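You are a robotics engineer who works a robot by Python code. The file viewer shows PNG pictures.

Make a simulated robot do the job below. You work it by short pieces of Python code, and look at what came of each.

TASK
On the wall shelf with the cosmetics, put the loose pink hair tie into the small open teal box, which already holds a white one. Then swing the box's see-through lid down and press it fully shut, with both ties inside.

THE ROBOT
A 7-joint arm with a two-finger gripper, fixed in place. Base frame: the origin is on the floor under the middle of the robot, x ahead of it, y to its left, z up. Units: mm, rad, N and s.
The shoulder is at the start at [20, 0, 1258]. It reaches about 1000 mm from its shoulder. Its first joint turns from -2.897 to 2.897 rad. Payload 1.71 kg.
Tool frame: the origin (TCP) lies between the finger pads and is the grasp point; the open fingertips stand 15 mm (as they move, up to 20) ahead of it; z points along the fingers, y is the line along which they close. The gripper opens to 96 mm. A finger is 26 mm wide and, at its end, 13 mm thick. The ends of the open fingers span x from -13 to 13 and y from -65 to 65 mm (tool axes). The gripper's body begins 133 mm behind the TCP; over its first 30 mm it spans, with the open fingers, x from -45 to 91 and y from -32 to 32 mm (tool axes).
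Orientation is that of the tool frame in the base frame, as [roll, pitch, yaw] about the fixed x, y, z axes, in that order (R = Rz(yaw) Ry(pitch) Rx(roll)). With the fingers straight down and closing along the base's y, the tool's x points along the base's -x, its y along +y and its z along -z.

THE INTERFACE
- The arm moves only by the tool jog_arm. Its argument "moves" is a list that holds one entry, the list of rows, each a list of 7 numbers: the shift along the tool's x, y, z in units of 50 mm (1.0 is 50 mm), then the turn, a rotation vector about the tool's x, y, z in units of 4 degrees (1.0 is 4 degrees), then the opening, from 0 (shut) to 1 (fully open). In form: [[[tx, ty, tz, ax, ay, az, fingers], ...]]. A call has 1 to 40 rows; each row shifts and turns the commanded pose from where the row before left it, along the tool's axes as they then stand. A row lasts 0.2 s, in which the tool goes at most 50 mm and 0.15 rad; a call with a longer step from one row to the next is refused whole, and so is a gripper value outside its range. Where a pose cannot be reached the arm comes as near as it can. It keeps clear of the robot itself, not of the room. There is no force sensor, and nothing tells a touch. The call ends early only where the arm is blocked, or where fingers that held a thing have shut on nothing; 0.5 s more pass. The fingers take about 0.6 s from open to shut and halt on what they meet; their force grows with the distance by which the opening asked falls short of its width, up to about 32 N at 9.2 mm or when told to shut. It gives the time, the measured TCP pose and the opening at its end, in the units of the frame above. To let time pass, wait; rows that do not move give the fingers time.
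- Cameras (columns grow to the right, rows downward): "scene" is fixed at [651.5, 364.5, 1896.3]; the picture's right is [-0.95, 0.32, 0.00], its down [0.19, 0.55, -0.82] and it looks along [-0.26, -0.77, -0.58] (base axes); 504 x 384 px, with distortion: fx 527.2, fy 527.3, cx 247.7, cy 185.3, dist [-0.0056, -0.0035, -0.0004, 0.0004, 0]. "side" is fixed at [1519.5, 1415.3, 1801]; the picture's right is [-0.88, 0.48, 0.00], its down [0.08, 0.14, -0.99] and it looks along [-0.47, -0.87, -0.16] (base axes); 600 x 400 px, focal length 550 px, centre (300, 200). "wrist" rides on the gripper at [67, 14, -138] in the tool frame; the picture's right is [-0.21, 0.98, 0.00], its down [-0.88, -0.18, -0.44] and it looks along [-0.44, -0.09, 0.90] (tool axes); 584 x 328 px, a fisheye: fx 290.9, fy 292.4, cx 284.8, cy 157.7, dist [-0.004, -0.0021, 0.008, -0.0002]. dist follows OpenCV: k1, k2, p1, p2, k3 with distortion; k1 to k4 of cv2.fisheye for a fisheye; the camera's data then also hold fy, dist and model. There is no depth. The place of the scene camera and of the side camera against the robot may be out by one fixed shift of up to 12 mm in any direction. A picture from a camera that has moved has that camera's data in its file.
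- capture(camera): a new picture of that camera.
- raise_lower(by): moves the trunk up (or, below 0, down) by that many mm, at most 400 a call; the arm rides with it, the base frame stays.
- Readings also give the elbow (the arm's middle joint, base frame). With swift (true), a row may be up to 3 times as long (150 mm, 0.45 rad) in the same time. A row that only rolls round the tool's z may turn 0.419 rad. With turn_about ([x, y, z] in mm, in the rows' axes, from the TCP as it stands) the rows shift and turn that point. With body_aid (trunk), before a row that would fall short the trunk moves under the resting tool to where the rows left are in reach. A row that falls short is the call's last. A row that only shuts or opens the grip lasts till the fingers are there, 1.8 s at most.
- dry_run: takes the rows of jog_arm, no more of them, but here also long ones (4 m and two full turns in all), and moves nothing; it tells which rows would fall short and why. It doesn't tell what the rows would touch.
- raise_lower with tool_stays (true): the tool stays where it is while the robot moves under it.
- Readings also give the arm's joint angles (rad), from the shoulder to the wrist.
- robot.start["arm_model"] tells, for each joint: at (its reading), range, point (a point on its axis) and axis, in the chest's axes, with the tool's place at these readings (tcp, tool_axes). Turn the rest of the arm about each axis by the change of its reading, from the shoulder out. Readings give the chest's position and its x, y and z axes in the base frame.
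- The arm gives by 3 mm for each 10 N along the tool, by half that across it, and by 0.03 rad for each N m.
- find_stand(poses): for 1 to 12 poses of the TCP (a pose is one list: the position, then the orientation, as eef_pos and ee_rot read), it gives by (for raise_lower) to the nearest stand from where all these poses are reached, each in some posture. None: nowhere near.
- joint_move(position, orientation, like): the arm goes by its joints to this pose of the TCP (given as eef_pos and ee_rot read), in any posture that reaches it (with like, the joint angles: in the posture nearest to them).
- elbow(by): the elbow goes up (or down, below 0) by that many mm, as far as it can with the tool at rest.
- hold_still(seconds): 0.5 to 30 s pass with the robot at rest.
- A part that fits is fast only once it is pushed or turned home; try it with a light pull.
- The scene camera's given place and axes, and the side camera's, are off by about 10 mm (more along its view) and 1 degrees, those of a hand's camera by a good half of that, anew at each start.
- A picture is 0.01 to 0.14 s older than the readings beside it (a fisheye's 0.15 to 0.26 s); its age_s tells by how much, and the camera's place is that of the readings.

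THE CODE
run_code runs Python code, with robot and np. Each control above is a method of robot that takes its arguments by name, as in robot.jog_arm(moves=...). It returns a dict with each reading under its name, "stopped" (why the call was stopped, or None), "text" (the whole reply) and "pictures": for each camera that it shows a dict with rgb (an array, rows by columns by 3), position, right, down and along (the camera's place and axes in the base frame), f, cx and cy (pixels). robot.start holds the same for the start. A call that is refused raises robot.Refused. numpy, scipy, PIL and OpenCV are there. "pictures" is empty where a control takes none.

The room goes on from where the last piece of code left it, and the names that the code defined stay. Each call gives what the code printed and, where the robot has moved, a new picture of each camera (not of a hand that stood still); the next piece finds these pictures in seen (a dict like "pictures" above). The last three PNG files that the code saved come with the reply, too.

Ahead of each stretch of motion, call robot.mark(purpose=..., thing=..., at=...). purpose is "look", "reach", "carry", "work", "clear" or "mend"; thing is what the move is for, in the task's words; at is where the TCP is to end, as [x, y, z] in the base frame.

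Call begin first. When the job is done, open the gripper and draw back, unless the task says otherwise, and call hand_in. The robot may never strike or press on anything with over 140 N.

Request:
begin()

```text
The code runs in /workdir/runs/start0.
clock: 0.0
eef_pos: [195.2, -301.8, 1526.5]
ee_rot: [-3.14, 0.003, -3.14]
opening: 96.1
joint angles: [1.077, -0.051, -0.042, 1.358, 0.014, 1.826, -1.117]
elbow: [23.9, -16.1, 1662.9]
trunk travel left (down, up): [-337.0, 49.0]
chest position: [21.0, -0.3, 1257.3]
chest axes: [[0.9999, -0.0002, -0.0165], [0.0002, 1.0, 0.0001], [0.0165, -0.0001, 0.9999]]
at 0 s; pictures: scene, wrist, side
```

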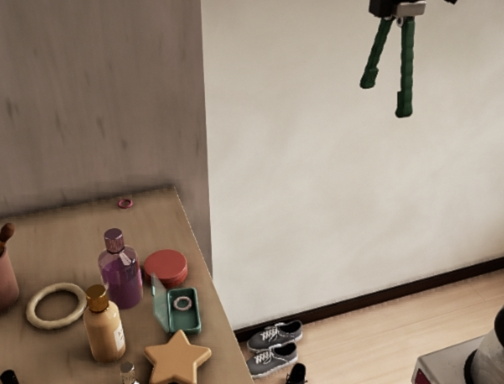

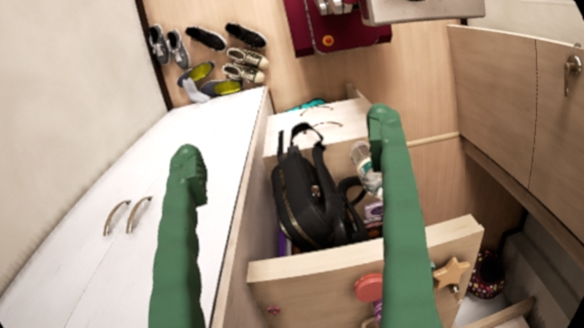

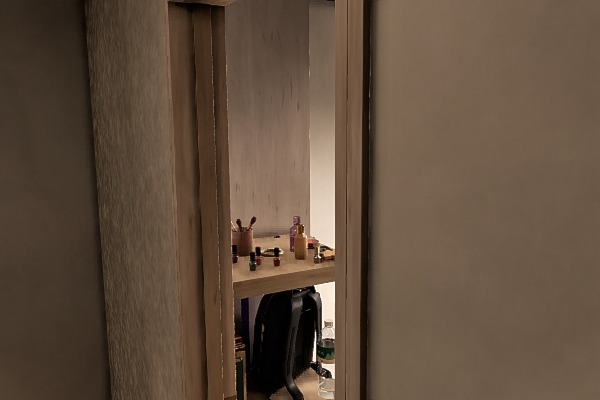

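```python
from PIL import Image
import cv2
s=robot.start
print({k:v for k,v in s.items() if k not in('pictures',)})
for c,p in s['pictures'].items():
    print(c,{k:v for k,v in p.items() if k!='rgb'})
def crop(p,box,sc,name):
    im=Image.fromarray(p['rgb'] if isinstance(p,dict) else p).crop(box)
    im=im.resize((im.width*sc,im.height*sc),Image.BICUBIC); im.save(name)
crop(s['pictures']['scene'],(0,170,270,384),4,'a.png')
crop(s['pictures']['wrist'],(230,200,500,328),4,'b.png')
crop(s['pictures']['side'],(220,190,350,320),7,'c.png')
```

```text
{'stopped': None, 'text': 'clock: 0.0\neef_pos: [195.2, -301.8, 1526.5]\nee_rot: [-3.14, 0.003, -3.14]\nopening: 96.1\njoint angles: [1.077, -0.051, -0.042, 1.358, 0.014, 1.826, -1.117]\nelbow: [23.9, -16.1, 1662.9]\ntrunk travel left (down, up): [-337.0, 49.0]\nchest position: [21.0, -0.3, 1257.3]\nchest axes: [[0.9999, -0.0002, -0.0165], [0.0002, 1.0, 0.0001], [0.0165, -0.0001, 0.9999]]', 'clock': 0.0, 'eef_pos': [195.2, -301.8, 1526.5], 'ee_rot': [-3.14, 0.003, -3.14], 'opening': 96.1, 'joint angles': [1.077, -0.051, -0.042, 1.358, 0.014, 1.826, -1.117], 'elbow': [23.9, -16.1, 1662.9], 'trunk travel left (down, up)': [-337.0, 49.0], 'chest position': [21.0, -0.3, 1257.3], 'chest axes': [[0.9999, -0.0002, -0.0165], [0.0002, 1.0, 0.0001], [0.0165, -0.0001, 0.9999]], 'arm_model': {'at': [1.07739, -0.05061, -0.04276, 1.35804, 0.01396, 1.82492, -1.11631], 'range': [[-2.86234, 2.86234], [-1.46608, 2.05949], [-2.56563, 2.56563], [0.03491, 2.56563], [-2.86234, 2.86234], [-2.00713, 2.00713], [-3.00197, 3.00197]], 'point': [[2.1, 0.1, -168.9], [-0.7, 0.1, 0.5], [-5.6, 5.5, 121.0], [-0.3, -16.6, 404.5], [39.6, -101.4, 470.5], [135.0, -300.9, 531.8], [137.4, -301.0, 461.9]], 'axis': [[0.0165, -0.0001, -0.9999], [0.8806, 0.4737, 0.0145],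 [-0.0404, 0.0447, 0.9982], [0.8999, 0.4357, 0.017], [0.4158, -0.8693, 0.2673], [0.898, 0.4389, 0.0304], [0.0346, -0.0015, -0.9994]], 'slides': [False, False, False, False, False, False, False], 'tcp': [143.9, -301.3, 275.0], 'tool_axes': [[-0.9994, 0.0001, -0.0346], [0.0002, 1.0, -0.0015], [0.0346, -0.0015, -0.9994]]}}
scene {'position': array([ 651.5,  364.5, 1896.3]), 'right': array([-0.9458,  0.3247,  0.    ]), 'down': array([ 0.1881,  0.5479, -0.8151]), 'along': array([-0.2647, -0.7709, -0.5793]), 'f': 527.2, 'cx': 247.7, 'cy': 185.3, 'fy': 527.3, 'dist': array([-0.0056, -0.0035, -0.0004,  0.0004,  0.    ]), 'model': 'radial', 'age_s': 0.028}
wrist {'position': array([ 127.1, -287.9, 1665.4]), 'right': array([ 0.2073,  0.9783, -0.0011]), 'down': array([ 0.8752, -0.1849,  0.447 ]), 'along': array([ 0.4371, -0.0936, -0.8945]), 'f': 290.9, 'cx': 284.8, 'cy': 157.7, 'fy': 292.4, 'dist': array([-0.004 , -0.0021,  0.008 , -0.0002]), 'model': 'fisheye', 'age_s': 0.208}
side {'position': array([1519.5, 1415.3, 1801. ]), 'right': array([-0.8776,  0.4795,  0.    ]), 'down': array([ 0.0783,  0.1433, -0.9866]), 'along': array([-0.473 , -0.8658, -0.1633]), 'f': 549.5, 'cx': 300.0, 'cy': 200.0, 'age_s': 0.045}
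at 0 s; pictures: a.png, b.png, c.png
```

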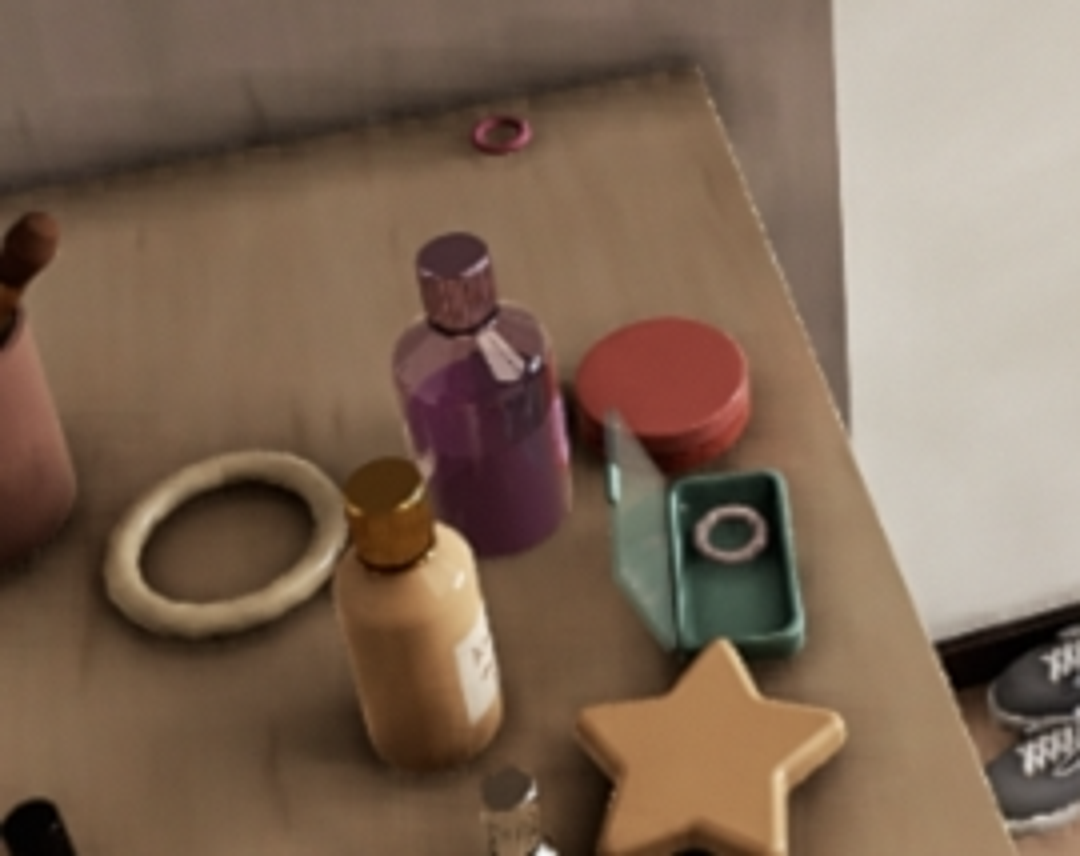

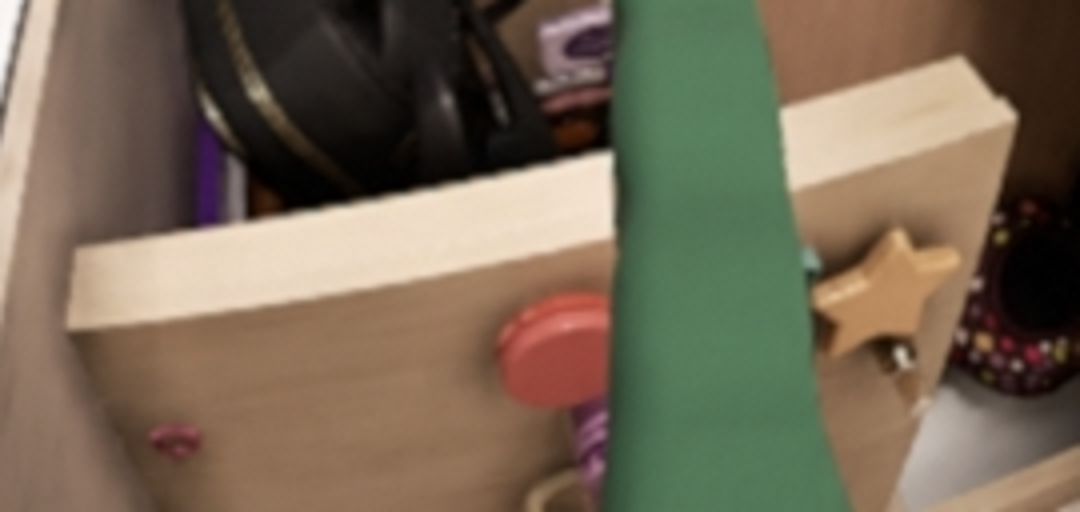

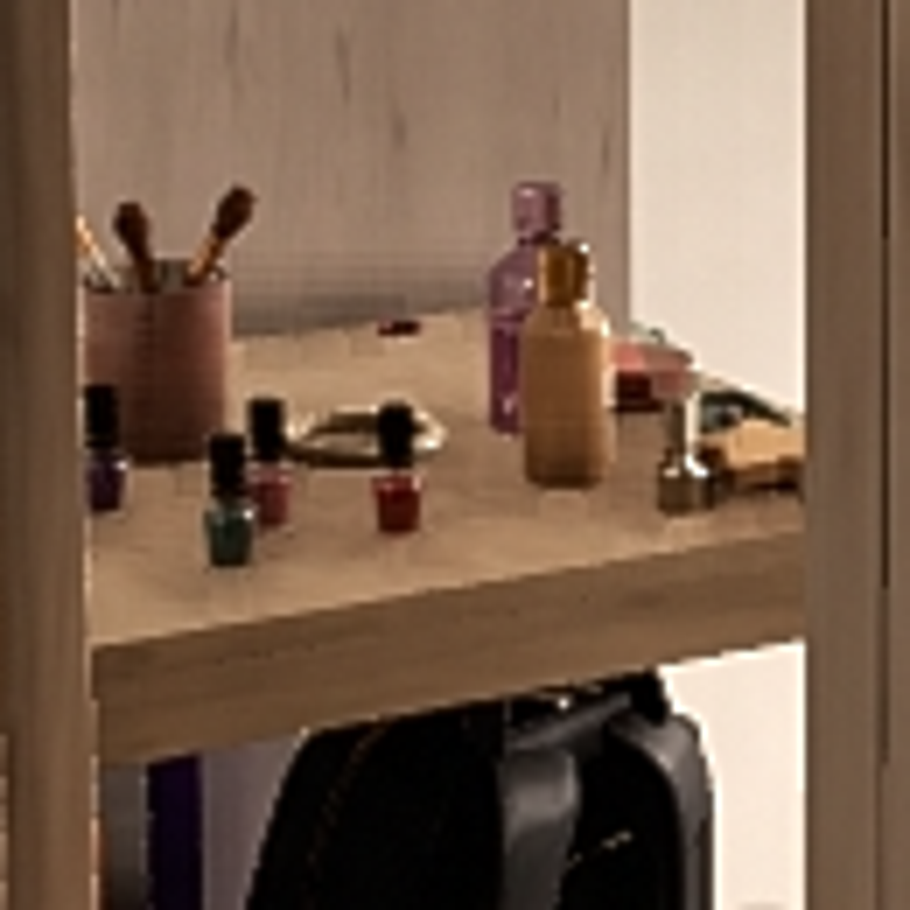

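```python
from scipy.spatial.transform import Rotation as Rot
np.set_printoptions(precision=3,suppress=True)
def KD(p):
    return np.array([[p['f'],0,p['cx']],[0,p.get('fy',p['f']),p['cy']],[0,0,1.]]), np.array(p.get('dist',np.zeros(5)),float)
def ray(p,uv):
    K,D=KD(p); a=np.array(uv,float).reshape(1,1,2)
    n=(cv2.fisheye.undistortPoints(a,K,D) if p.get('model')=='fisheye' else cv2.undistortPoints(a,K,D)).ravel()
    d=n[0]*p['right']+n[1]*p['down']+p['along']; return np.array(p['position']),d/np.linalg.norm(d)
def proj(p,X):
    X=np.array(X,float).reshape(-1,3)-p['position']; C=X@np.array([p['right'],p['down'],p['along']]).T
    K,D=KD(p)
    if p.get('model')=='fisheye': return cv2.fisheye.projectPoints(C.reshape(-1,1,3),np.zeros(3),np.zeros(3),K,D)[0].reshape(-1,2)
    return cv2.projectPoints(C,np.zeros(3),np.zeros(3),K,D)[0].reshape(-1,2)
def tri(*obs):
    A=np.zeros((3,3));b=np.zeros(3);rs=[ray(p,uv) for p,uv in obs]
    for o,d in rs:
        M=np.eye(3)-np.outer(d,d);A+=M;b+=M@o
    X=np.linalg.solve(A,b)
    return X,[round(float(np.linalg.norm(np.cross(X-o,d))),1) for o,d in rs]
def onz(p,uv,z):
    o,d=ray(p,uv);return o+d*(z-o[2])/d[2]
P0=s['pictures'];S,W,D=P0['scene'],P0['wrist'],P0['side']
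cs=lambda u,v:((u+.5)/4-.5,170+(v+.5)/4-.5)
cw=lambda u,v:(230+(u+.5)/4-.5,200+(v+.5)/4-.5)
cd=lambda u,v:(220+(u+.5)/7-.5,190+(v+.5)/7-.5)
print('tie',tri((S,cs(501,134)),(W,cw(176,440)),(D,cd(399,327))),tri((S,cs(501,134)),(W,cw(176,440))))
print('corner',tri((S,cs(697,65)),(W,cw(68,330))))
print('red',tri((S,cs(662,376)),(W,cw(563,368))))
print('star',tri((S,cs(710,757)),(W,cw(886,300))))
print('purple top',tri((S,cs(454,255)),(D,cd(537,186))))
print('gold top',tri((S,cs(385,483)),(D,cd(563,245))))
```

```text
tie (array([ 618.781, -415.682, 1325.221]), [3.0, 2.2, 2.2]) (array([ 616.584, -413.974, 1327.714]), [1.7, 1.7])
corner (array([ 522.101, -441.461, 1325.482]), [2.1, 2.1])
red (array([ 582.737, -222.685, 1343.698]), [2.5, 2.5])
star (array([ 602.882,  -52.757, 1340.631]), [1.9, 1.9])
purple top (array([ 649.112, -199.76 , 1440.058]), [2.7, 2.7])
gold top (array([ 682.081, -112.735, 1430.337]), [2.8, 2.8])
at 0 s; pictures: none, as the robot has not moved
```

```python
Z=1323
for n,uv,z in [('tie',(501,134),Z+3),('tieL',(472,137),Z+3),('tieR',(531,131),Z+3),('wall1',(697,65),Z),('wall2',(0,195),Z),('wall3',(400,120),Z),('edge',(850,440),Z),('edge',(1005,850),Z),
 ('box far hinge',(670,478),Z+20),('box far front',(785,469),Z+20),('box near front',(805,636),Z+20),('box near hinge',(677,647),Z+20),('box near front bottom',(803,655),Z),('white',(731,533),Z+5),('wl',(694,535),Z+5),('wr',(768,531),Z+5),('purple base',(500,510),Z),('gold base',(435,725),Z)]:
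    print(n,onz(S,cs(*uv),z))
for uv in [(68,330),(610,238),(790,190),(1015,112),(150,500),(176,440)]: print(uv,onz(W,cw(*uv),Z))
def topdown(p,z,x0,x1,y0,y1,sc,name=None):
    # picture: up = +x, left=+y
    xs=np.arange(x1,x0,-1/sc);ys=np.arange(y1,y0,-1/sc)
    X,Y=np.meshgrid(xs,ys,indexing='ij');uv=proj(p,np.stack([X,Y,np.full_like(X,z)],-1)).reshape(*X.shape,2).astype(np.float32)
    im=cv2.remap(p['rgb'],uv[...,0],uv[...,1],cv2.INTER_CUBIC)
    if name: Image.fromarray(im).save(name)
    return im
topdown(S,Z,480,820,-480,20,2,'a.png')
crop(S,(135,260,225,350),10,'b.png')
```

```text
tie [ 615.936 -413.632 1326.   ]
tieL [ 628.475 -415.604 1326.   ]
tieR [ 602.927 -411.507 1326.   ]
wall1 [ 521.055 -441.584 1323.   ]
wall2 [ 827.061 -444.199 1323.   ]
wall3 [ 657.493 -443.059 1323.   ]
edge [ 519.338 -184.757 1323.   ]
edge [ 521.756   -1.41  1323.   ]
box far hinge [ 589.459 -168.375 1343.   ]
box far front [ 549.763 -159.366 1343.   ]
box near front [ 562.102  -84.961 1343.   ]
box near hinge [ 602.753  -94.137 1343.   ]
box near front bottom [ 561.559  -93.68  1323.   ]
white [ 572.786 -149.834 1328.   ]
wl [ 585.393 -153.166 1328.   ]
wr [ 560.155 -146.494 1328.   ]
purple base [ 648.666 -192.115 1323.   ]
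gold base [ 682.274 -105.096 1323.   ]
(68, 330) [ 527.618 -444.514 1323.   ]
(610, 238) [ 524.125 -197.237 1323.   ]
(790, 190) [ 521.956 -110.698 1323.   ]
(1015, 112) [ 515.016   11.817 1323.   ]
(150, 500) [ 684.137 -445.854 1323.   ]
(176, 440) [ 625.915 -417.187 1323.   ]
at 0 s; pictures: a.png, b.png
```

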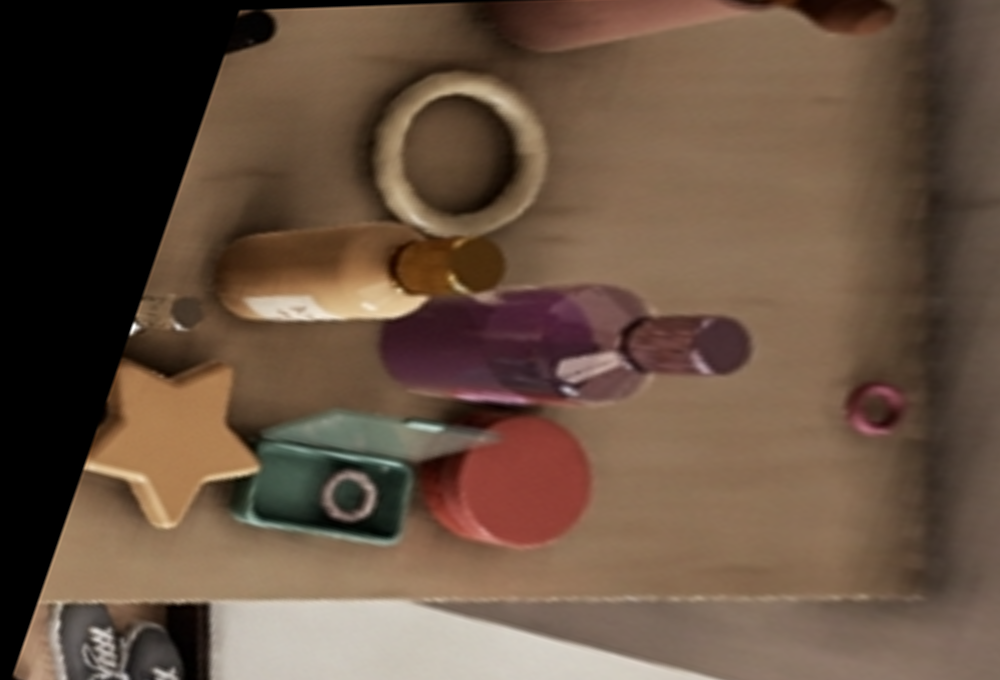

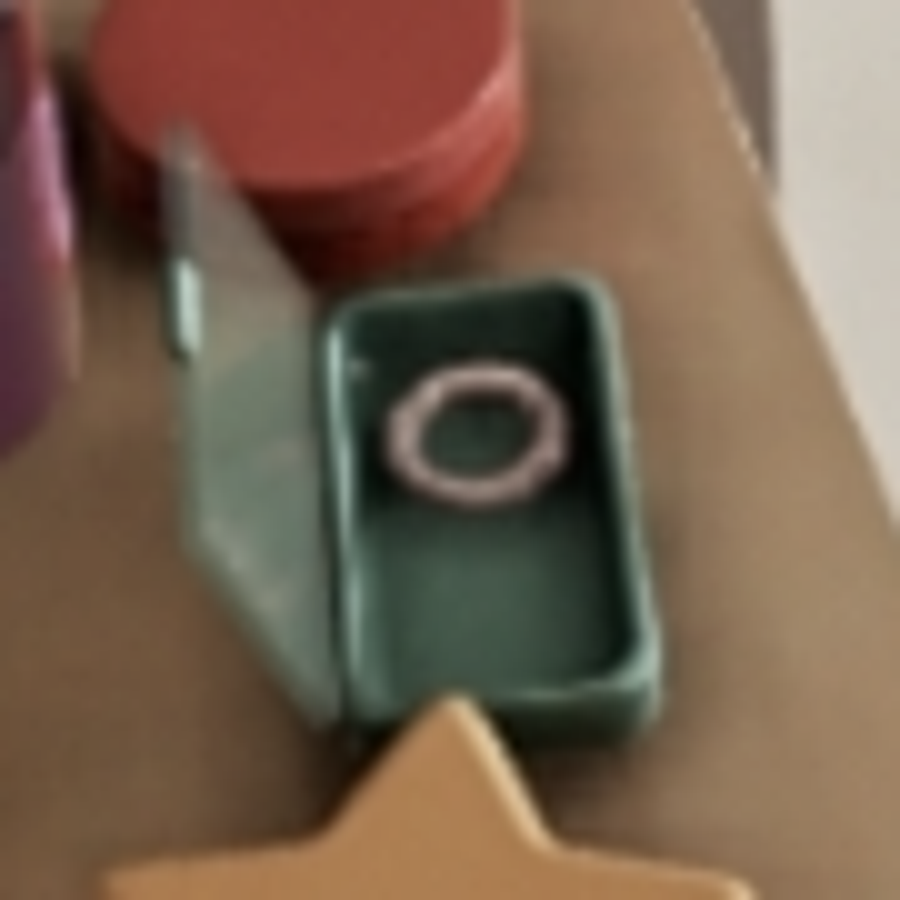

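```python
crop(S,(340,0,470,130),7,'a.png')
crop(W,(120,80,460,328),3,'b.png')
def pose(r): return np.array(r['eef_pos'],float),Rot.from_euler('xyz',r['ee_rot']).as_matrix()
p0,R0=pose(s)
for y in(-56,56):
    X=p0+R0@np.array([0,y,15]);print(y,proj(S,X),proj(W,X))
print((W['position']-p0)@R0, W['right']@R0,W['down']@R0,W['along']@R0)
def toolR(az,lean):
    # fingers lean toward azimuth az (deg); camera (+x) on the opposite side
    return (Rot.from_euler('z',az,degrees=True)*Rot.from_euler('y',-lean,degrees=True)).as_matrix()@np.diag([-1,1,-1.])
def eul(R): return Rot.from_matrix(R).as_euler('xyz')
for az,lean in [(-90,15),(-90,20),(-90,25),(-80,15),(-80,20),(-80,25),(-70,20),(-70,25)]:
    R=toolR(az,lean);p=np.array([617,-414,1325])-R[:,2]*17
    print(az,lean,R[:,2],robot.find_stand(poses=[list(p)+list(eul(R))])['text'])
```

```text
-56 [[362.983  86.925]] [[197.146 164.042]]
56 [[398.824 116.322]] [[379.515 128.421]]
[  67.661   13.787 -139.126] [-0.209  0.978  0.   ] [-0.876 -0.187 -0.444] [-0.434 -0.093  0.896]
-90 15 [ 0.    -0.259 -0.966] by: None
-90 20 [ 0.    -0.342 -0.94 ] by: None
-90 25 [ 0.    -0.423 -0.906] by: None
-80 15 [ 0.045 -0.255 -0.966] by: None
-80 20 [ 0.059 -0.337 -0.94 ] by: None
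-80 25 [ 0.073 -0.416 -0.906] by: None
-70 20 [ 0.117 -0.321 -0.94 ] by: None
-70 25 [ 0.145 -0.397 -0.906] by: None
at 0 s; pictures: scene, wrist, side, a.png, b.png
```

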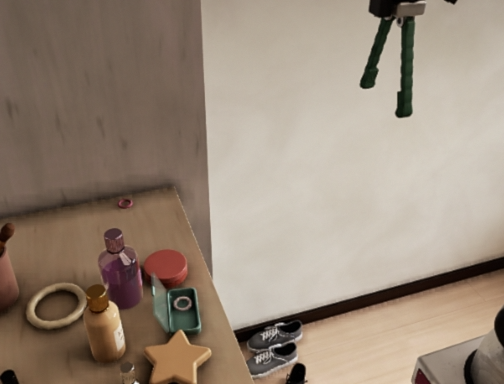

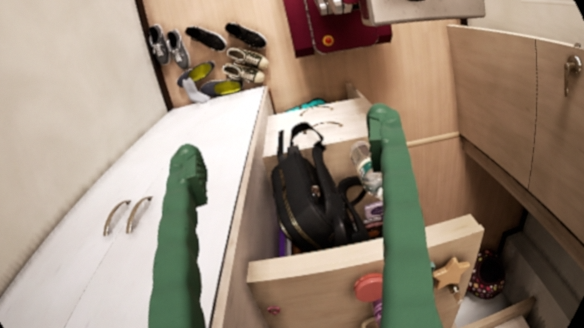

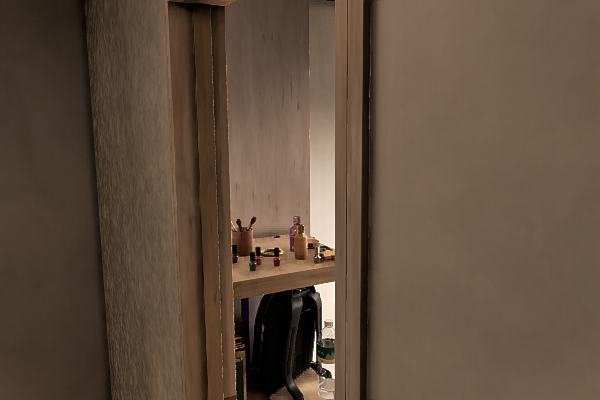

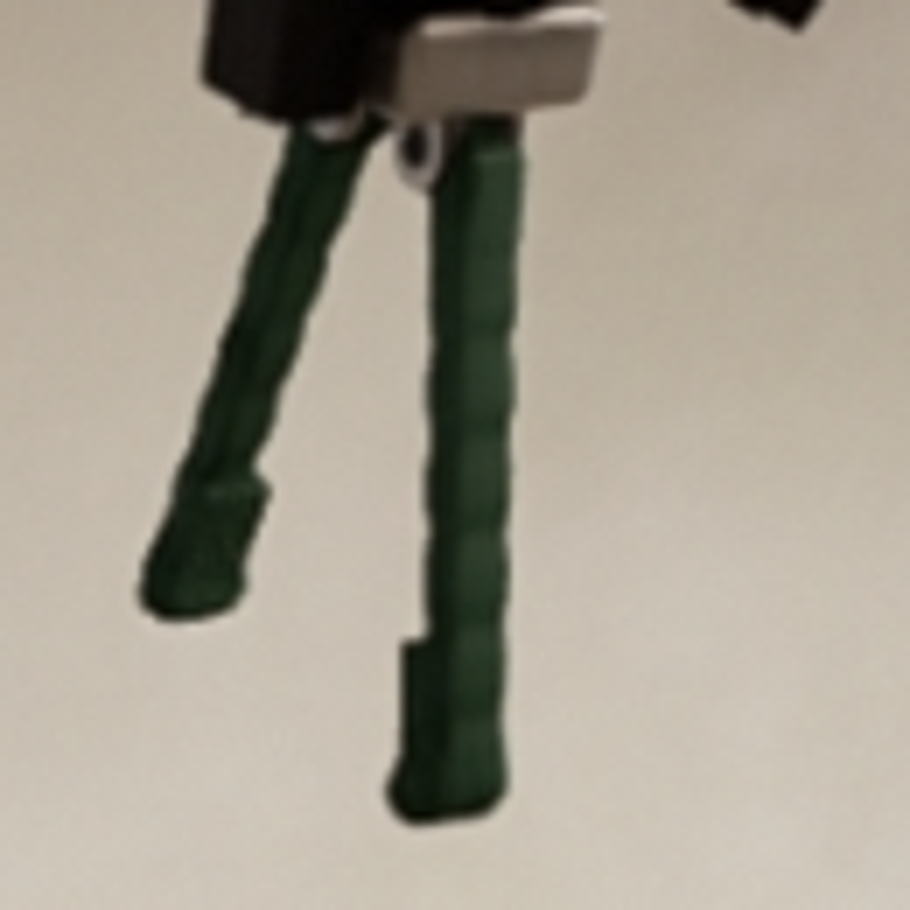

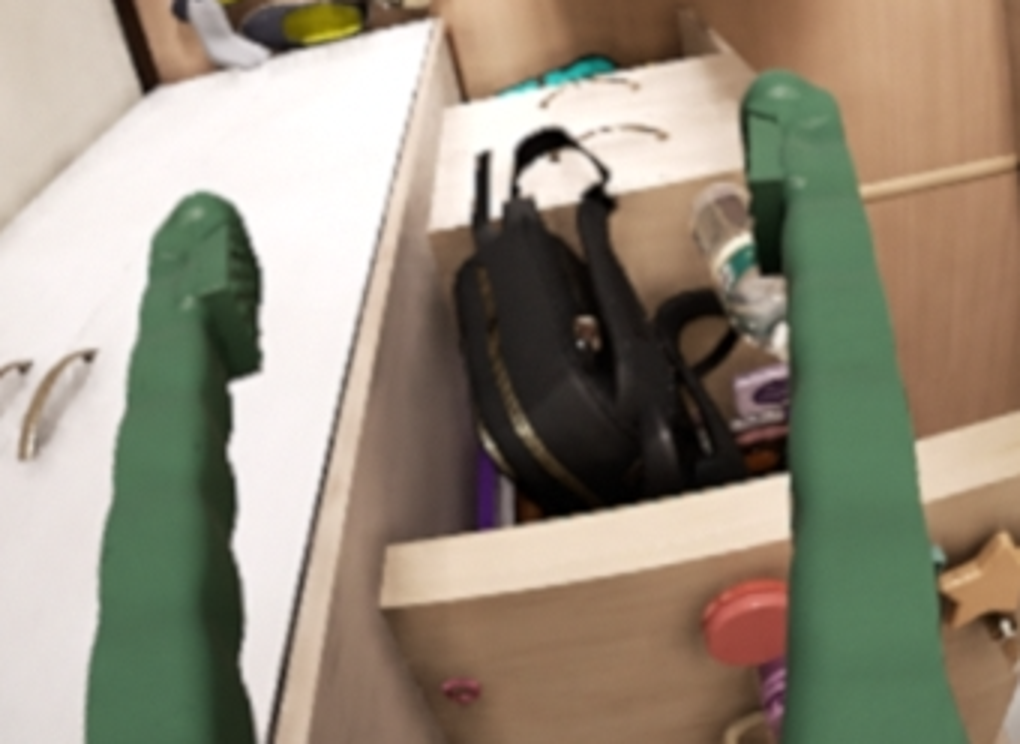

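```python
from scipy.optimize import least_squares
AM=s['arm_model'];q0=np.array(AM['at']);rng=np.array(AM['range'])
def fk(q,chest=None,pts=False):
    cp,cR=(np.array(s['chest position']),np.array(s['chest axes']).T) if chest is None else chest
    R=np.eye(3);t=np.zeros(3);P=[]
    for i in range(7):
        a=np.array(AM['axis'][i]);a/=np.linalg.norm(a);pt=np.array(AM['point'][i]);P.append(cp+cR@(R@pt+t))
        Ri=Rot.from_rotvec(a*(q[i]-q0[i])).as_matrix();t=t+R@(pt-Ri@pt);R=R@Ri
    p=cp+cR@(R@np.array(AM['tcp'])+t);Rt=cR@R@np.array(AM['tool_axes']).T
    return (p,Rt,np.array(P)) if pts else (p,Rt)
print(fk(q0))
def ik(p,R,qi=q0,dz=0):
    ch=(np.array(s['chest position'])+[0,0,dz],np.array(s['chest axes']).T)
    def f(q):
        pp,RR=fk(q,ch);return np.r_[pp-p,300*Rot.from_matrix(RR@R.T).as_rotvec(),0.3*(q-qi)]
    r=least_squares(f,np.clip(qi,rng[:,0]+1e-3,rng[:,1]-1e-3),bounds=(rng[:,0],rng[:,1]));return r.x,np.linalg.norm(r.fun[:6])
def row(pa,Ra,pb,Rb,g):
    return list(Ra.T@(pb-pa)/50)+list(np.degrees(Rot.from_matrix(Ra.T@Rb).as_rotvec())/4)+[g]
for az,lean in [(-90,15),(-90,25),(-80,20),(-70,25),(-70,30),(-70,35),(-60,30),(-90,35),(-90,45)]:
    R=toolR(az,lean);p=np.array([617,-414,1325])-R[:,2]*17
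    print(az,lean,ik(p,R),ik(p,R,dz=45)[1])
    print(robot.dry_run(moves=[[row(p0,R0,p,R,.5)]])['text'])
```

```text
(array([ 169.363, -301.656, 1529.868]), array([[-1.   ,  0.   ,  0.018],
       [ 0.   ,  1.   , -0.001],
       [-0.018, -0.001, -1.   ]]))
-90 15 (array([ 0.517,  1.023, -0.033,  0.209, -0.201,  1.738,  0.984]), np.float64(15.495420947529732)) 1.2299542324482386
would fall short: row 1 (row 1: the arm is stretched; short by 26.0 mm and 0.087 rad; no clear posture reaches the last pose from here; it does with the tool turned by [0.0, -0.506, 0.14] rad about the base axes; with body_aid the robot looks for a place from which the rows are in reach)
-90 25 (array([ 0.379,  0.928, -0.366,  0.468, -0.074,  1.536,  0.995]), np.float64(0.002299094357397365)) 0.0010605409658193052
every row is in reach
-80 20 (array([ 0.44 ,  0.918, -0.292,  0.449, -0.018,  1.548,  0.802]), np.float64(0.002808832489717143)) 0.0010794598801757052
every row is in reach
-70 25 (array([ 0.363,  0.75 , -0.341,  0.826, -0.029,  1.24 ,  0.65 ]), np.float64(0.0008828064201123267)) 0.0009333136094333294
every row is in reach
-70 30 (array([ 0.291,  0.693, -0.399,  0.978, -0.073,  1.09 ,  0.691]), np.float64(0.0010024220533287904)) 0.0011360348505690277
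every row is in reach
-70 35 (array([ 0.209,  0.656, -0.475,  1.104, -0.115,  0.954,  0.74 ]), np.float64(0.0012534476931668705)) 0.0013825330162474802
every row is in reach
-60 30 (array([ 0.333,  0.639, -0.344,  1.066, -0.038,  0.995,  0.496]), np.float64(0.0009961134928197053)) 0.0011273365294491074
every row is in reach
-90 35 (array([ 0.212,  0.821, -0.516,  0.8  , -0.159,  1.269,  1.074]), np.float64(0.0010336925452576486)) 0.0011626163451306964
every row is in reach
-90 45 (array([ 0.051,  0.803, -0.679,  0.997, -0.245,  1.083,  1.179]), np.float64(0.0014187065326725598)) 0.0015126384450459814
every row is in reach
at 0 s; pictures: scene, wrist, side
```

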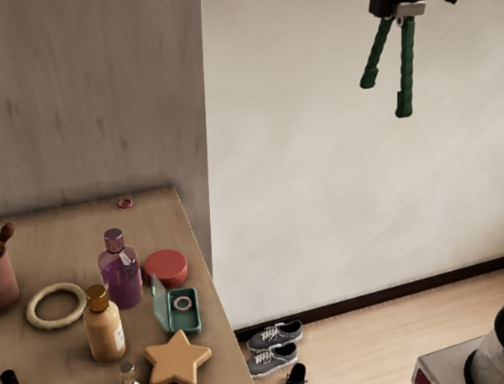

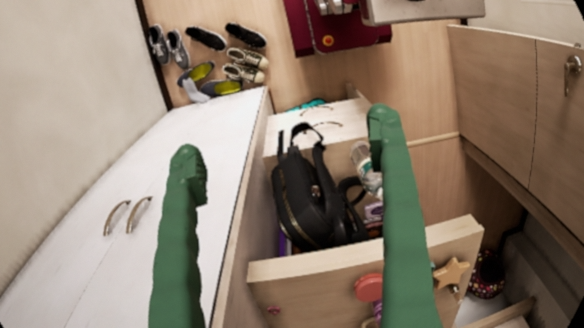

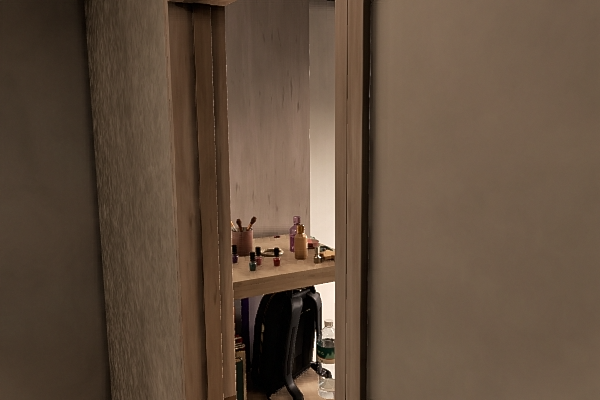

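```python
from scipy.spatial.transform import Slerp
print('wall edge',[ (lambda o,d:o+d*(-443-o[1])/d[1])(*ray(S,uv)) for uv in [(201,0),(212,270)]])
cmd=[p0.copy(),R0.copy(),1.0]; LOG=[]
def plan(wps,step=35,ang=0.12):
    p,R,g=cmd;rows=[]
    for wp in wps:
        pb,Rb,gb=np.array(wp[0],float),wp[1],wp[2]; st=wp[3] if len(wp)>3 else step
        n=max(1,int(np.ceil(max(np.linalg.norm(pb-p)/st,Rot.from_matrix(R.T@Rb).magnitude()/ang))))
        sl=Slerp([0,1],Rot.from_matrix([R,Rb]));pa,Ra=p,R
        for i in range(1,n+1):
            t=i/n;pi=p+(pb-p)*t;Ri=sl(t).as_matrix();rows.append([float(v) for v in row(pa,Ra,pi,Ri,g+(gb-g)*t)]);pa,Ra=pi,Ri
        p,R,g=pb,Rb,gb
    return rows,[p,R,g]
def snap(r):
    pics={c:robot.capture(camera=c)['pictures'][c] for c in('scene','wrist','side')}
    LOG.append(dict(r=r,pics=pics,cmd=list(cmd)));return pics
def go(wps,**k):
    global cmd
    rows,end=plan(wps,**k)
    d=robot.dry_run(moves=[rows])['text']
    if 'every row is in reach' not in d: print('NOT MOVED',d);return
    r=robot.jog_arm(moves=[rows]);cmd=end
    p,R=pose(r);print(len(rows),'rows',r['stopped']);print(r['text']);print('err',p-cmd[0],Rot.from_matrix(R@cmd[1].T).as_rotvec())
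    snap(r);print('log',len(LOG)-1);return r
LOG.append(dict(r=s,pics=P0,cmd=list(cmd)))
robot.mark(purpose='reach',thing='pink hair tie',at=[615,-412,1342])
r=robot.raise_lower(by=42,tool_stays=True);print(r['text'])
cmd=[*pose(r),1.0]
r=go([((470,-345,1450),toolR(-50,15),0.65)])
```

```text
wall edge [array([ 450.544, -443.   , 1658.084]), array([ 456.294, -443.   , 1082.575])]
clock: 1.4
eef_pos: [194.0, -299.4, 1526.1]
ee_rot: [-3.14, 0.003, -3.14]
opening: 96.1
joint angles: [1.072, -0.089, -0.044, 1.529, 0.012, 1.691, -1.114]
elbow: [18.4, -2.6, 1707.5]
trunk travel left (down, up): [-379.0, 7.0]
chest position: [21.7, -0.3, 1299.8]
chest axes: [[0.9999, -0.0002, -0.0165], [0.0002, 1.0, 0.0], [0.0165, 0.0, 0.9999]]
9 rows None
clock: 3.7
eef_pos: [471.5, -346.4, 1450.9]
ee_rot: [-3.137, 0.26, 2.268]
opening: 62.3
joint angles: [0.717, 0.267, 0.077, 1.335, -0.075, 1.272, 0.241]
elbow: [127.9, -93.0, 1677.6]
joints allow a turn about the tool's z of: [2.967, -3.491]
trunk travel left (down, up): [-379.0, 7.0]
chest position: [21.9, 0.0, 1299.5]
chest axes: [[0.9999, -0.0001, -0.0167], [0.0001, 1.0, -0.0002], [0.0167, 0.0002, 0.9999]]
err [ 1.5 -1.4  0.9] [-0.001  0.005 -0.002]
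log 1
at 4 s; pictures: scene, wrist, side
```

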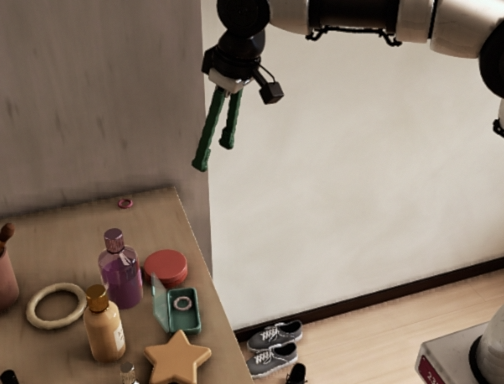

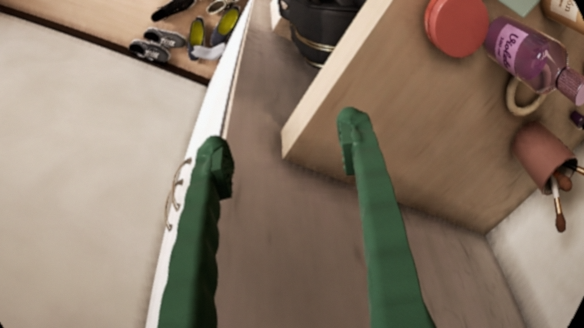

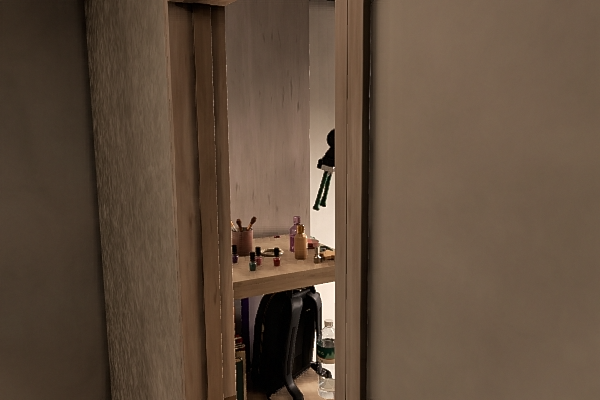

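```python
P1=LOG[1]['pics'];S1,W1,D1=P1['scene'],P1['wrist'],P1['side']
from PIL import ImageDraw
def gcrop(p,box,sc,name,pts=None,grid=10,gain=1.0):
    a=p['rgb'] if isinstance(p,dict) else p
    a=np.clip(255*(a/255.)**(1/gain),0,255).astype(np.uint8)
    im=Image.fromarray(a).crop(box);im=im.resize((im.width*sc,im.height*sc),Image.BICUBIC);d=ImageDraw.Draw(im)
    T=lambda u,v:((u-box[0]+.5)*sc,(v-box[1]+.5)*sc)
    for u in range(-(-box[0]//grid)*grid,box[2],grid): x=T(u,0)[0];d.line([x,0,x,8],fill='yellow');d.text((x+2,8),str(u),fill='yellow')
    for v in range(-(-box[1]//grid)*grid,box[3],grid): y=T(0,v)[1];d.line([0,y,8,y],fill='yellow');d.text((10,y-5),str(v),fill='yellow')
    if pts is not None:
        for u,v in pts: x,y=T(u,v);d.ellipse([x-1.5,y-1.5,x+1.5,y+1.5],fill='cyan')
    im.save(name)
    return lambda x,y:(box[0]+x/sc-.5,box[1]+y/sc-.5)
p1,R1=pose(LOG[1]['r'])
tips=[p1+R1@np.array([x,y,18]) for x in(-13,0,13) for y in(-39,39)]
a1=gcrop(S1,(180,110,260,180),10,'a.png',proj(S1,tips),gain=1.5)
b1=gcrop(W1,(180,0,584,250),3,'b.png',proj(W1,tips+[(522,-442,1323),(617,-414,1326),(583,-222.7,1344)]),grid=20)
c1=gcrop(D1,(300,160,345,220),12,'c.png',proj(D1,tips),gain=1.5)
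```

```text
at 4 s; pictures: a.png, b.png, c.png
```

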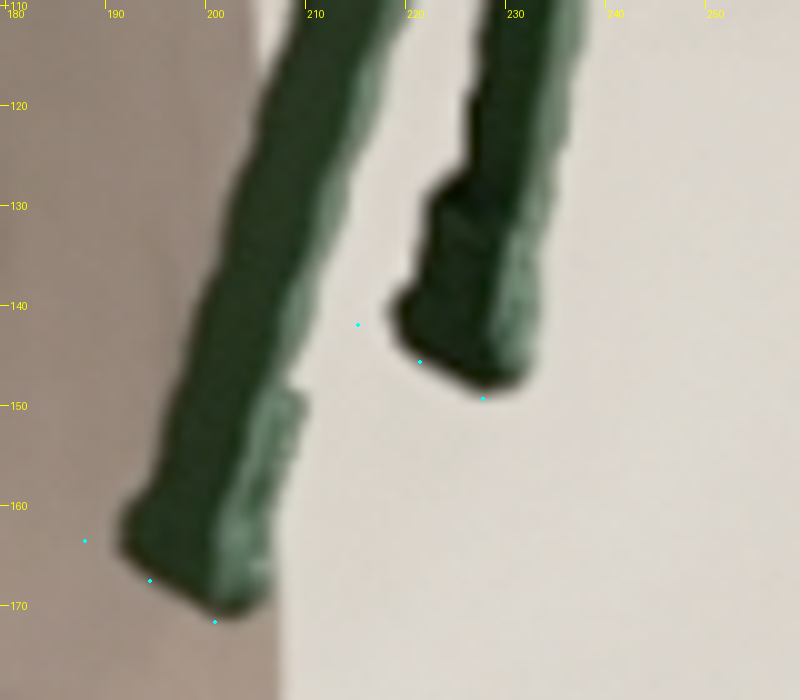

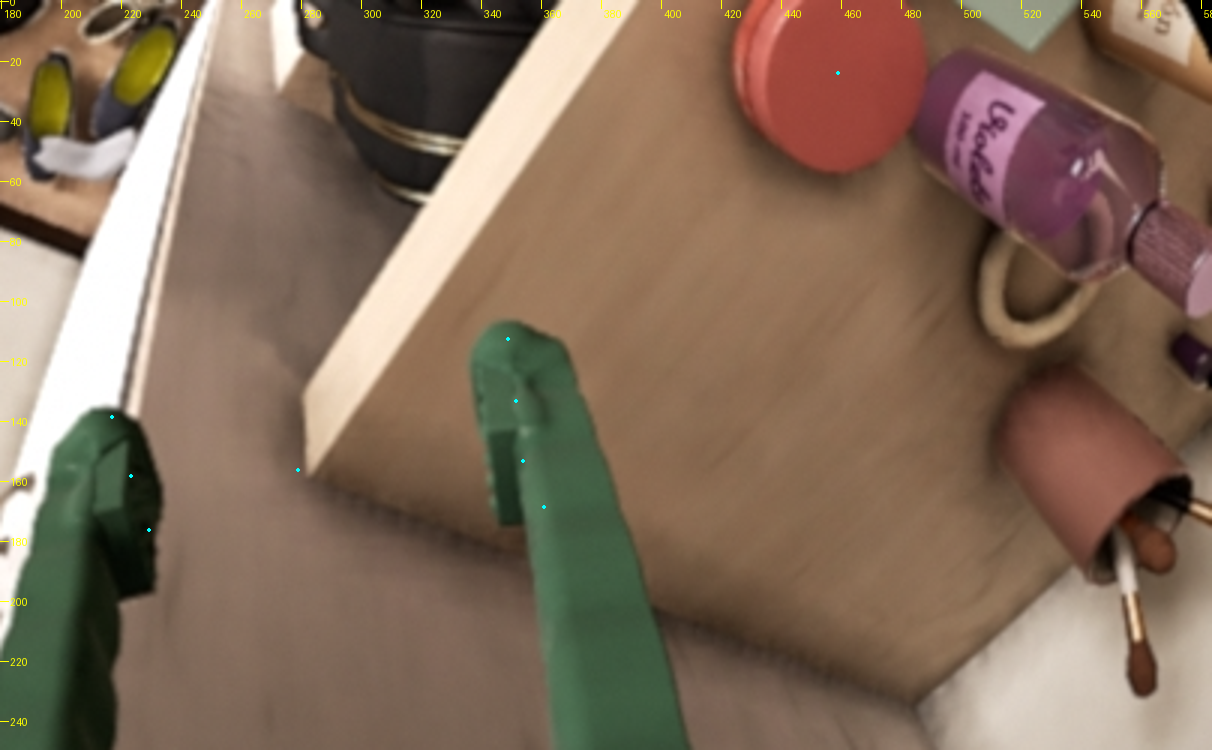

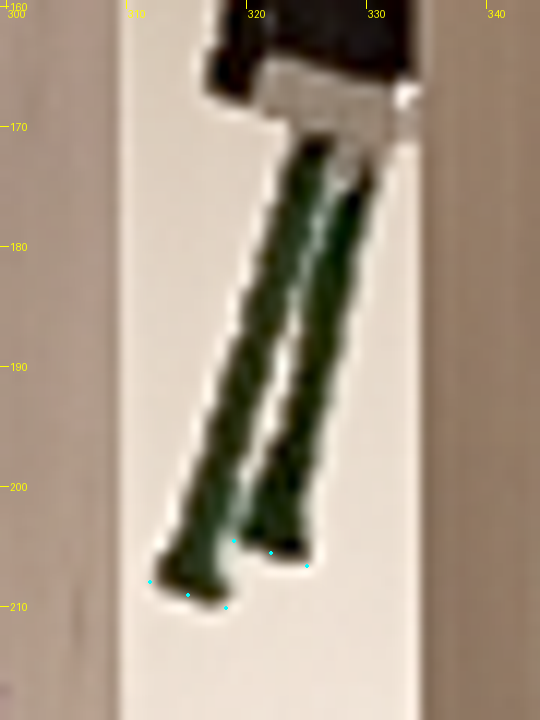

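```python
print(tri((W,cw(68,330)),(W1,b1(308,477))), tri((W,cw(68,330)),(W1,b1(308,477)),(S,np.array(cs(697,65))-[3,0])))
Rg=toolR(-84,18)
print(ik(np.array([617,-412,1342.]),Rg,dz=42))
r=go([((545,-368,1415),toolR(-72,18),0.53),((603,-388,1382),Rg,0.46,25)])
```

```text
(array([ 527.374, -444.122, 1322.748]), [0.5, 0.5]) (array([ 526.718, -443.631, 1323.244]), [0.7, 0.5, 0.5])
(array([ 0.433,  0.937, -0.317,  0.534,  0.016,  1.488,  0.868]), np.float64(0.0019715649969884535))
7 rows None
clock: 6.2
eef_pos: [601.7, -389.9, 1384.0]
ee_rot: [-3.134, 0.31, 1.674]
opening: 44.2
joint angles: [0.504, 0.738, -0.033, 0.749, -0.222, 1.464, 0.946]
elbow: [279.7, -146.1, 1571.5]
joints allow a turn about the tool's z of: [2.094, -4.014]
trunk travel left (down, up): [-379.0, 7.0]
chest position: [21.7, 0.0, 1299.7]
chest axes: [[0.9999, -0.0001, -0.0164], [0.0001, 1.0, -0.0002], [0.0164, 0.0002, 0.9999]]
err [-1.3 -1.9  2. ] [ 0.003  0.008 -0.004]
log 2
at 6 s; pictures: scene, wrist, side
```

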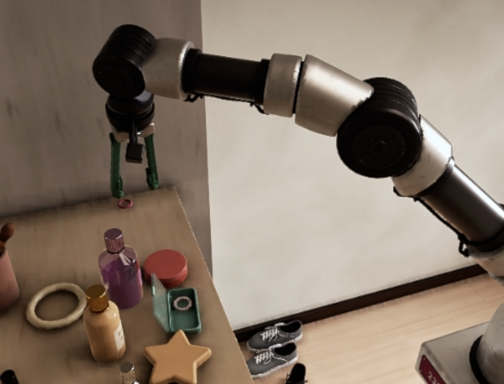

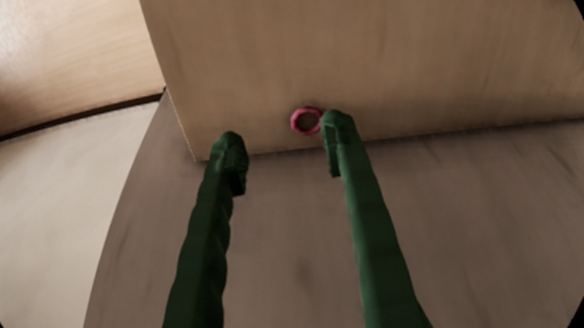

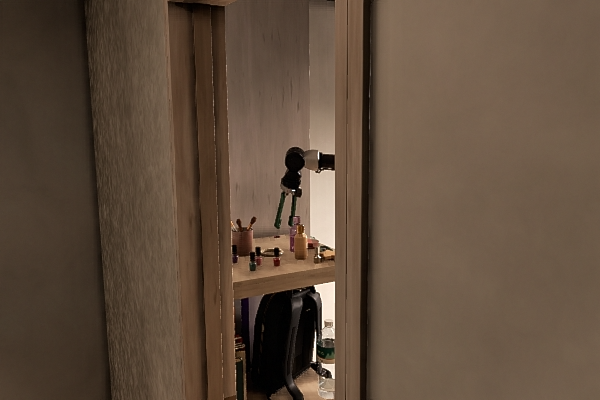

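```python
def avg(cam,n=6):
    ps=[robot.capture(camera=cam)['pictures'][cam] for _ in range(n)]
    p=dict(ps[-1]);p['rgb']=np.mean([q['rgb'] for q in ps],0).round().astype(np.uint8);return p
for c in('scene','wrist','side'): LOG[2]['pics'][c]=avg(c)
P2=LOG[2]['pics'];S2,W2,D2=P2['scene'],P2['wrist'],P2['side']
p2,R2=pose(LOG[2]['r'])
tips=[p2+R2@np.array([x,y,19]) for x in(-13,0,13) for y in(-29,29)]
a2=gcrop(S2,(100,160,185,215),12,'a.png',proj(S2,tips),gain=1.6)
b2=gcrop(W2,(180,90,380,210),6,'b.png',proj(W2,tips+[(527,-444,1323)]),grid=20,gain=1.7)
c2=gcrop(D2,(262,200,312,245),16,'c.png',proj(D2,tips),gain=1.5)
for L in LOG:
    p,R=pose(L['r']);w=L['pics']['wrist'];print((w['position']-p)@R,w['right']@R,w['along']@R)
```

```text
[  67.661   13.787 -139.126] [-0.209  0.978  0.   ] [-0.434 -0.093  0.896]
[  68.509   13.319 -137.494] [-0.205  0.979 -0.002] [-0.437 -0.09   0.895]
[  67.759   15.611 -137.543] [-0.206  0.979  0.   ] [-0.434 -0.092  0.896]
at 6 s; pictures: a.png, b.png, c.png
```

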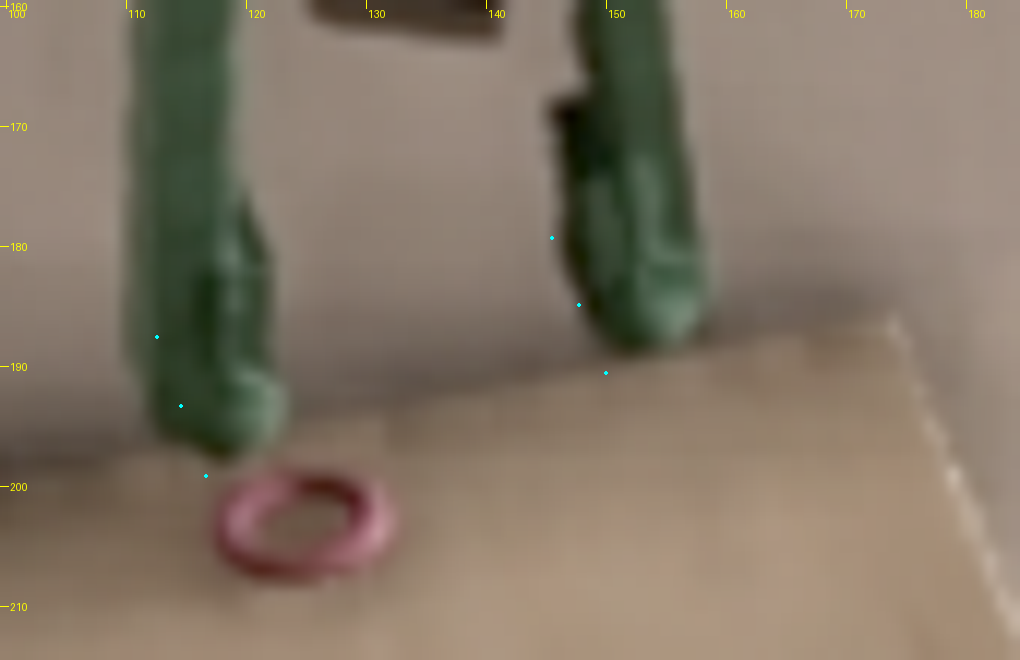

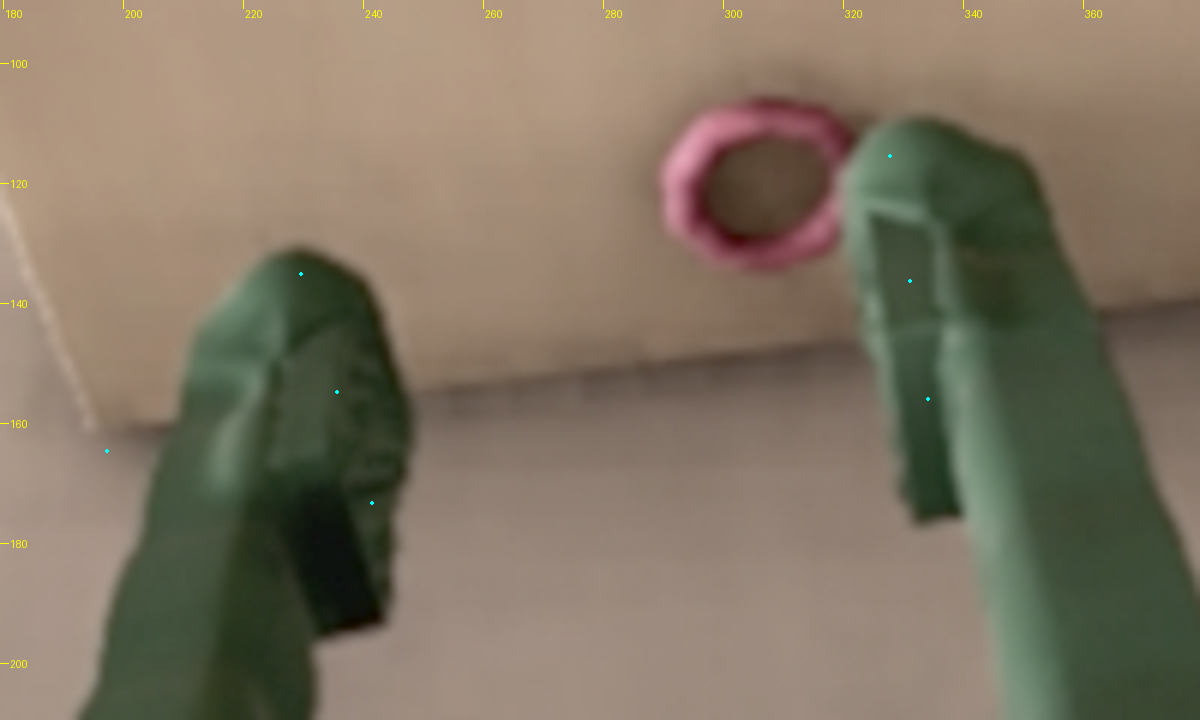

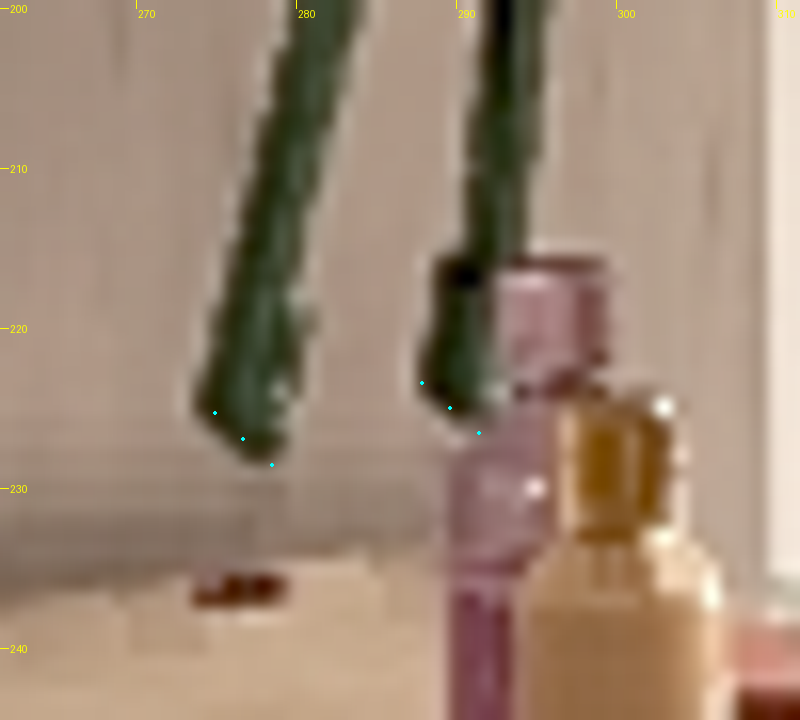

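```python
Rc_nom=np.mean([ (np.array([L['pics']['wrist'][k] for k in('right','down','along')])@pose(L['r'])[1]).T for L in LOG],0)
Rc_nom=Rot.from_matrix(Rc_nom).as_matrix(); tc_nom=np.array([67.3,14.2,-138.])
def pose_cam(w):
    Rw=np.array([w[k] for k in('right','down','along')]).T;R=Rot.from_matrix(Rw@Rc_nom.T).as_matrix();return w['position']-R@tc_nom,R
for L in LOG:
    pc,Rc=pose_cam(L['pics']['wrist']);print(pc,pose(L['r'])[0],L['cmd'][0],Rot.from_matrix(Rc@L['cmd'][1].T).as_rotvec())
ims=[]
for i,(bl,br) in enumerate([((160,135),(355,95)),((185,130),(325,100)),((200,125),(310,102))]):
    w=LOG[i]['pics']['wrist']
    for b in(bl,br):
        gcrop(w,(b[0],b[1],b[0]+56,b[1]+80),7,'t.png',gain=1.7);ims.append(np.array(Image.open('t.png')))
Image.fromarray(np.vstack([np.hstack(ims[0::2]),np.hstack(ims[1::2])])).save('a.png')
import os;os.remove('t.png')
```

```text
[ 194.701 -302.404 1527.579] [ 195.2 -301.8 1526.5] [ 195.2 -301.8 1526.5] [-0.     0.001 -0.002]
[ 470.488 -346.272 1450.333] [ 471.5 -346.4 1450.9] [ 470. -345. 1450.] [-0.003  0.003 -0.001]
[ 603.055 -389.298 1383.257] [ 601.7 -389.9 1384. ] [ 603. -388. 1382.] [ 0.005  0.009 -0.003]
at 6 s; pictures: a.png
```

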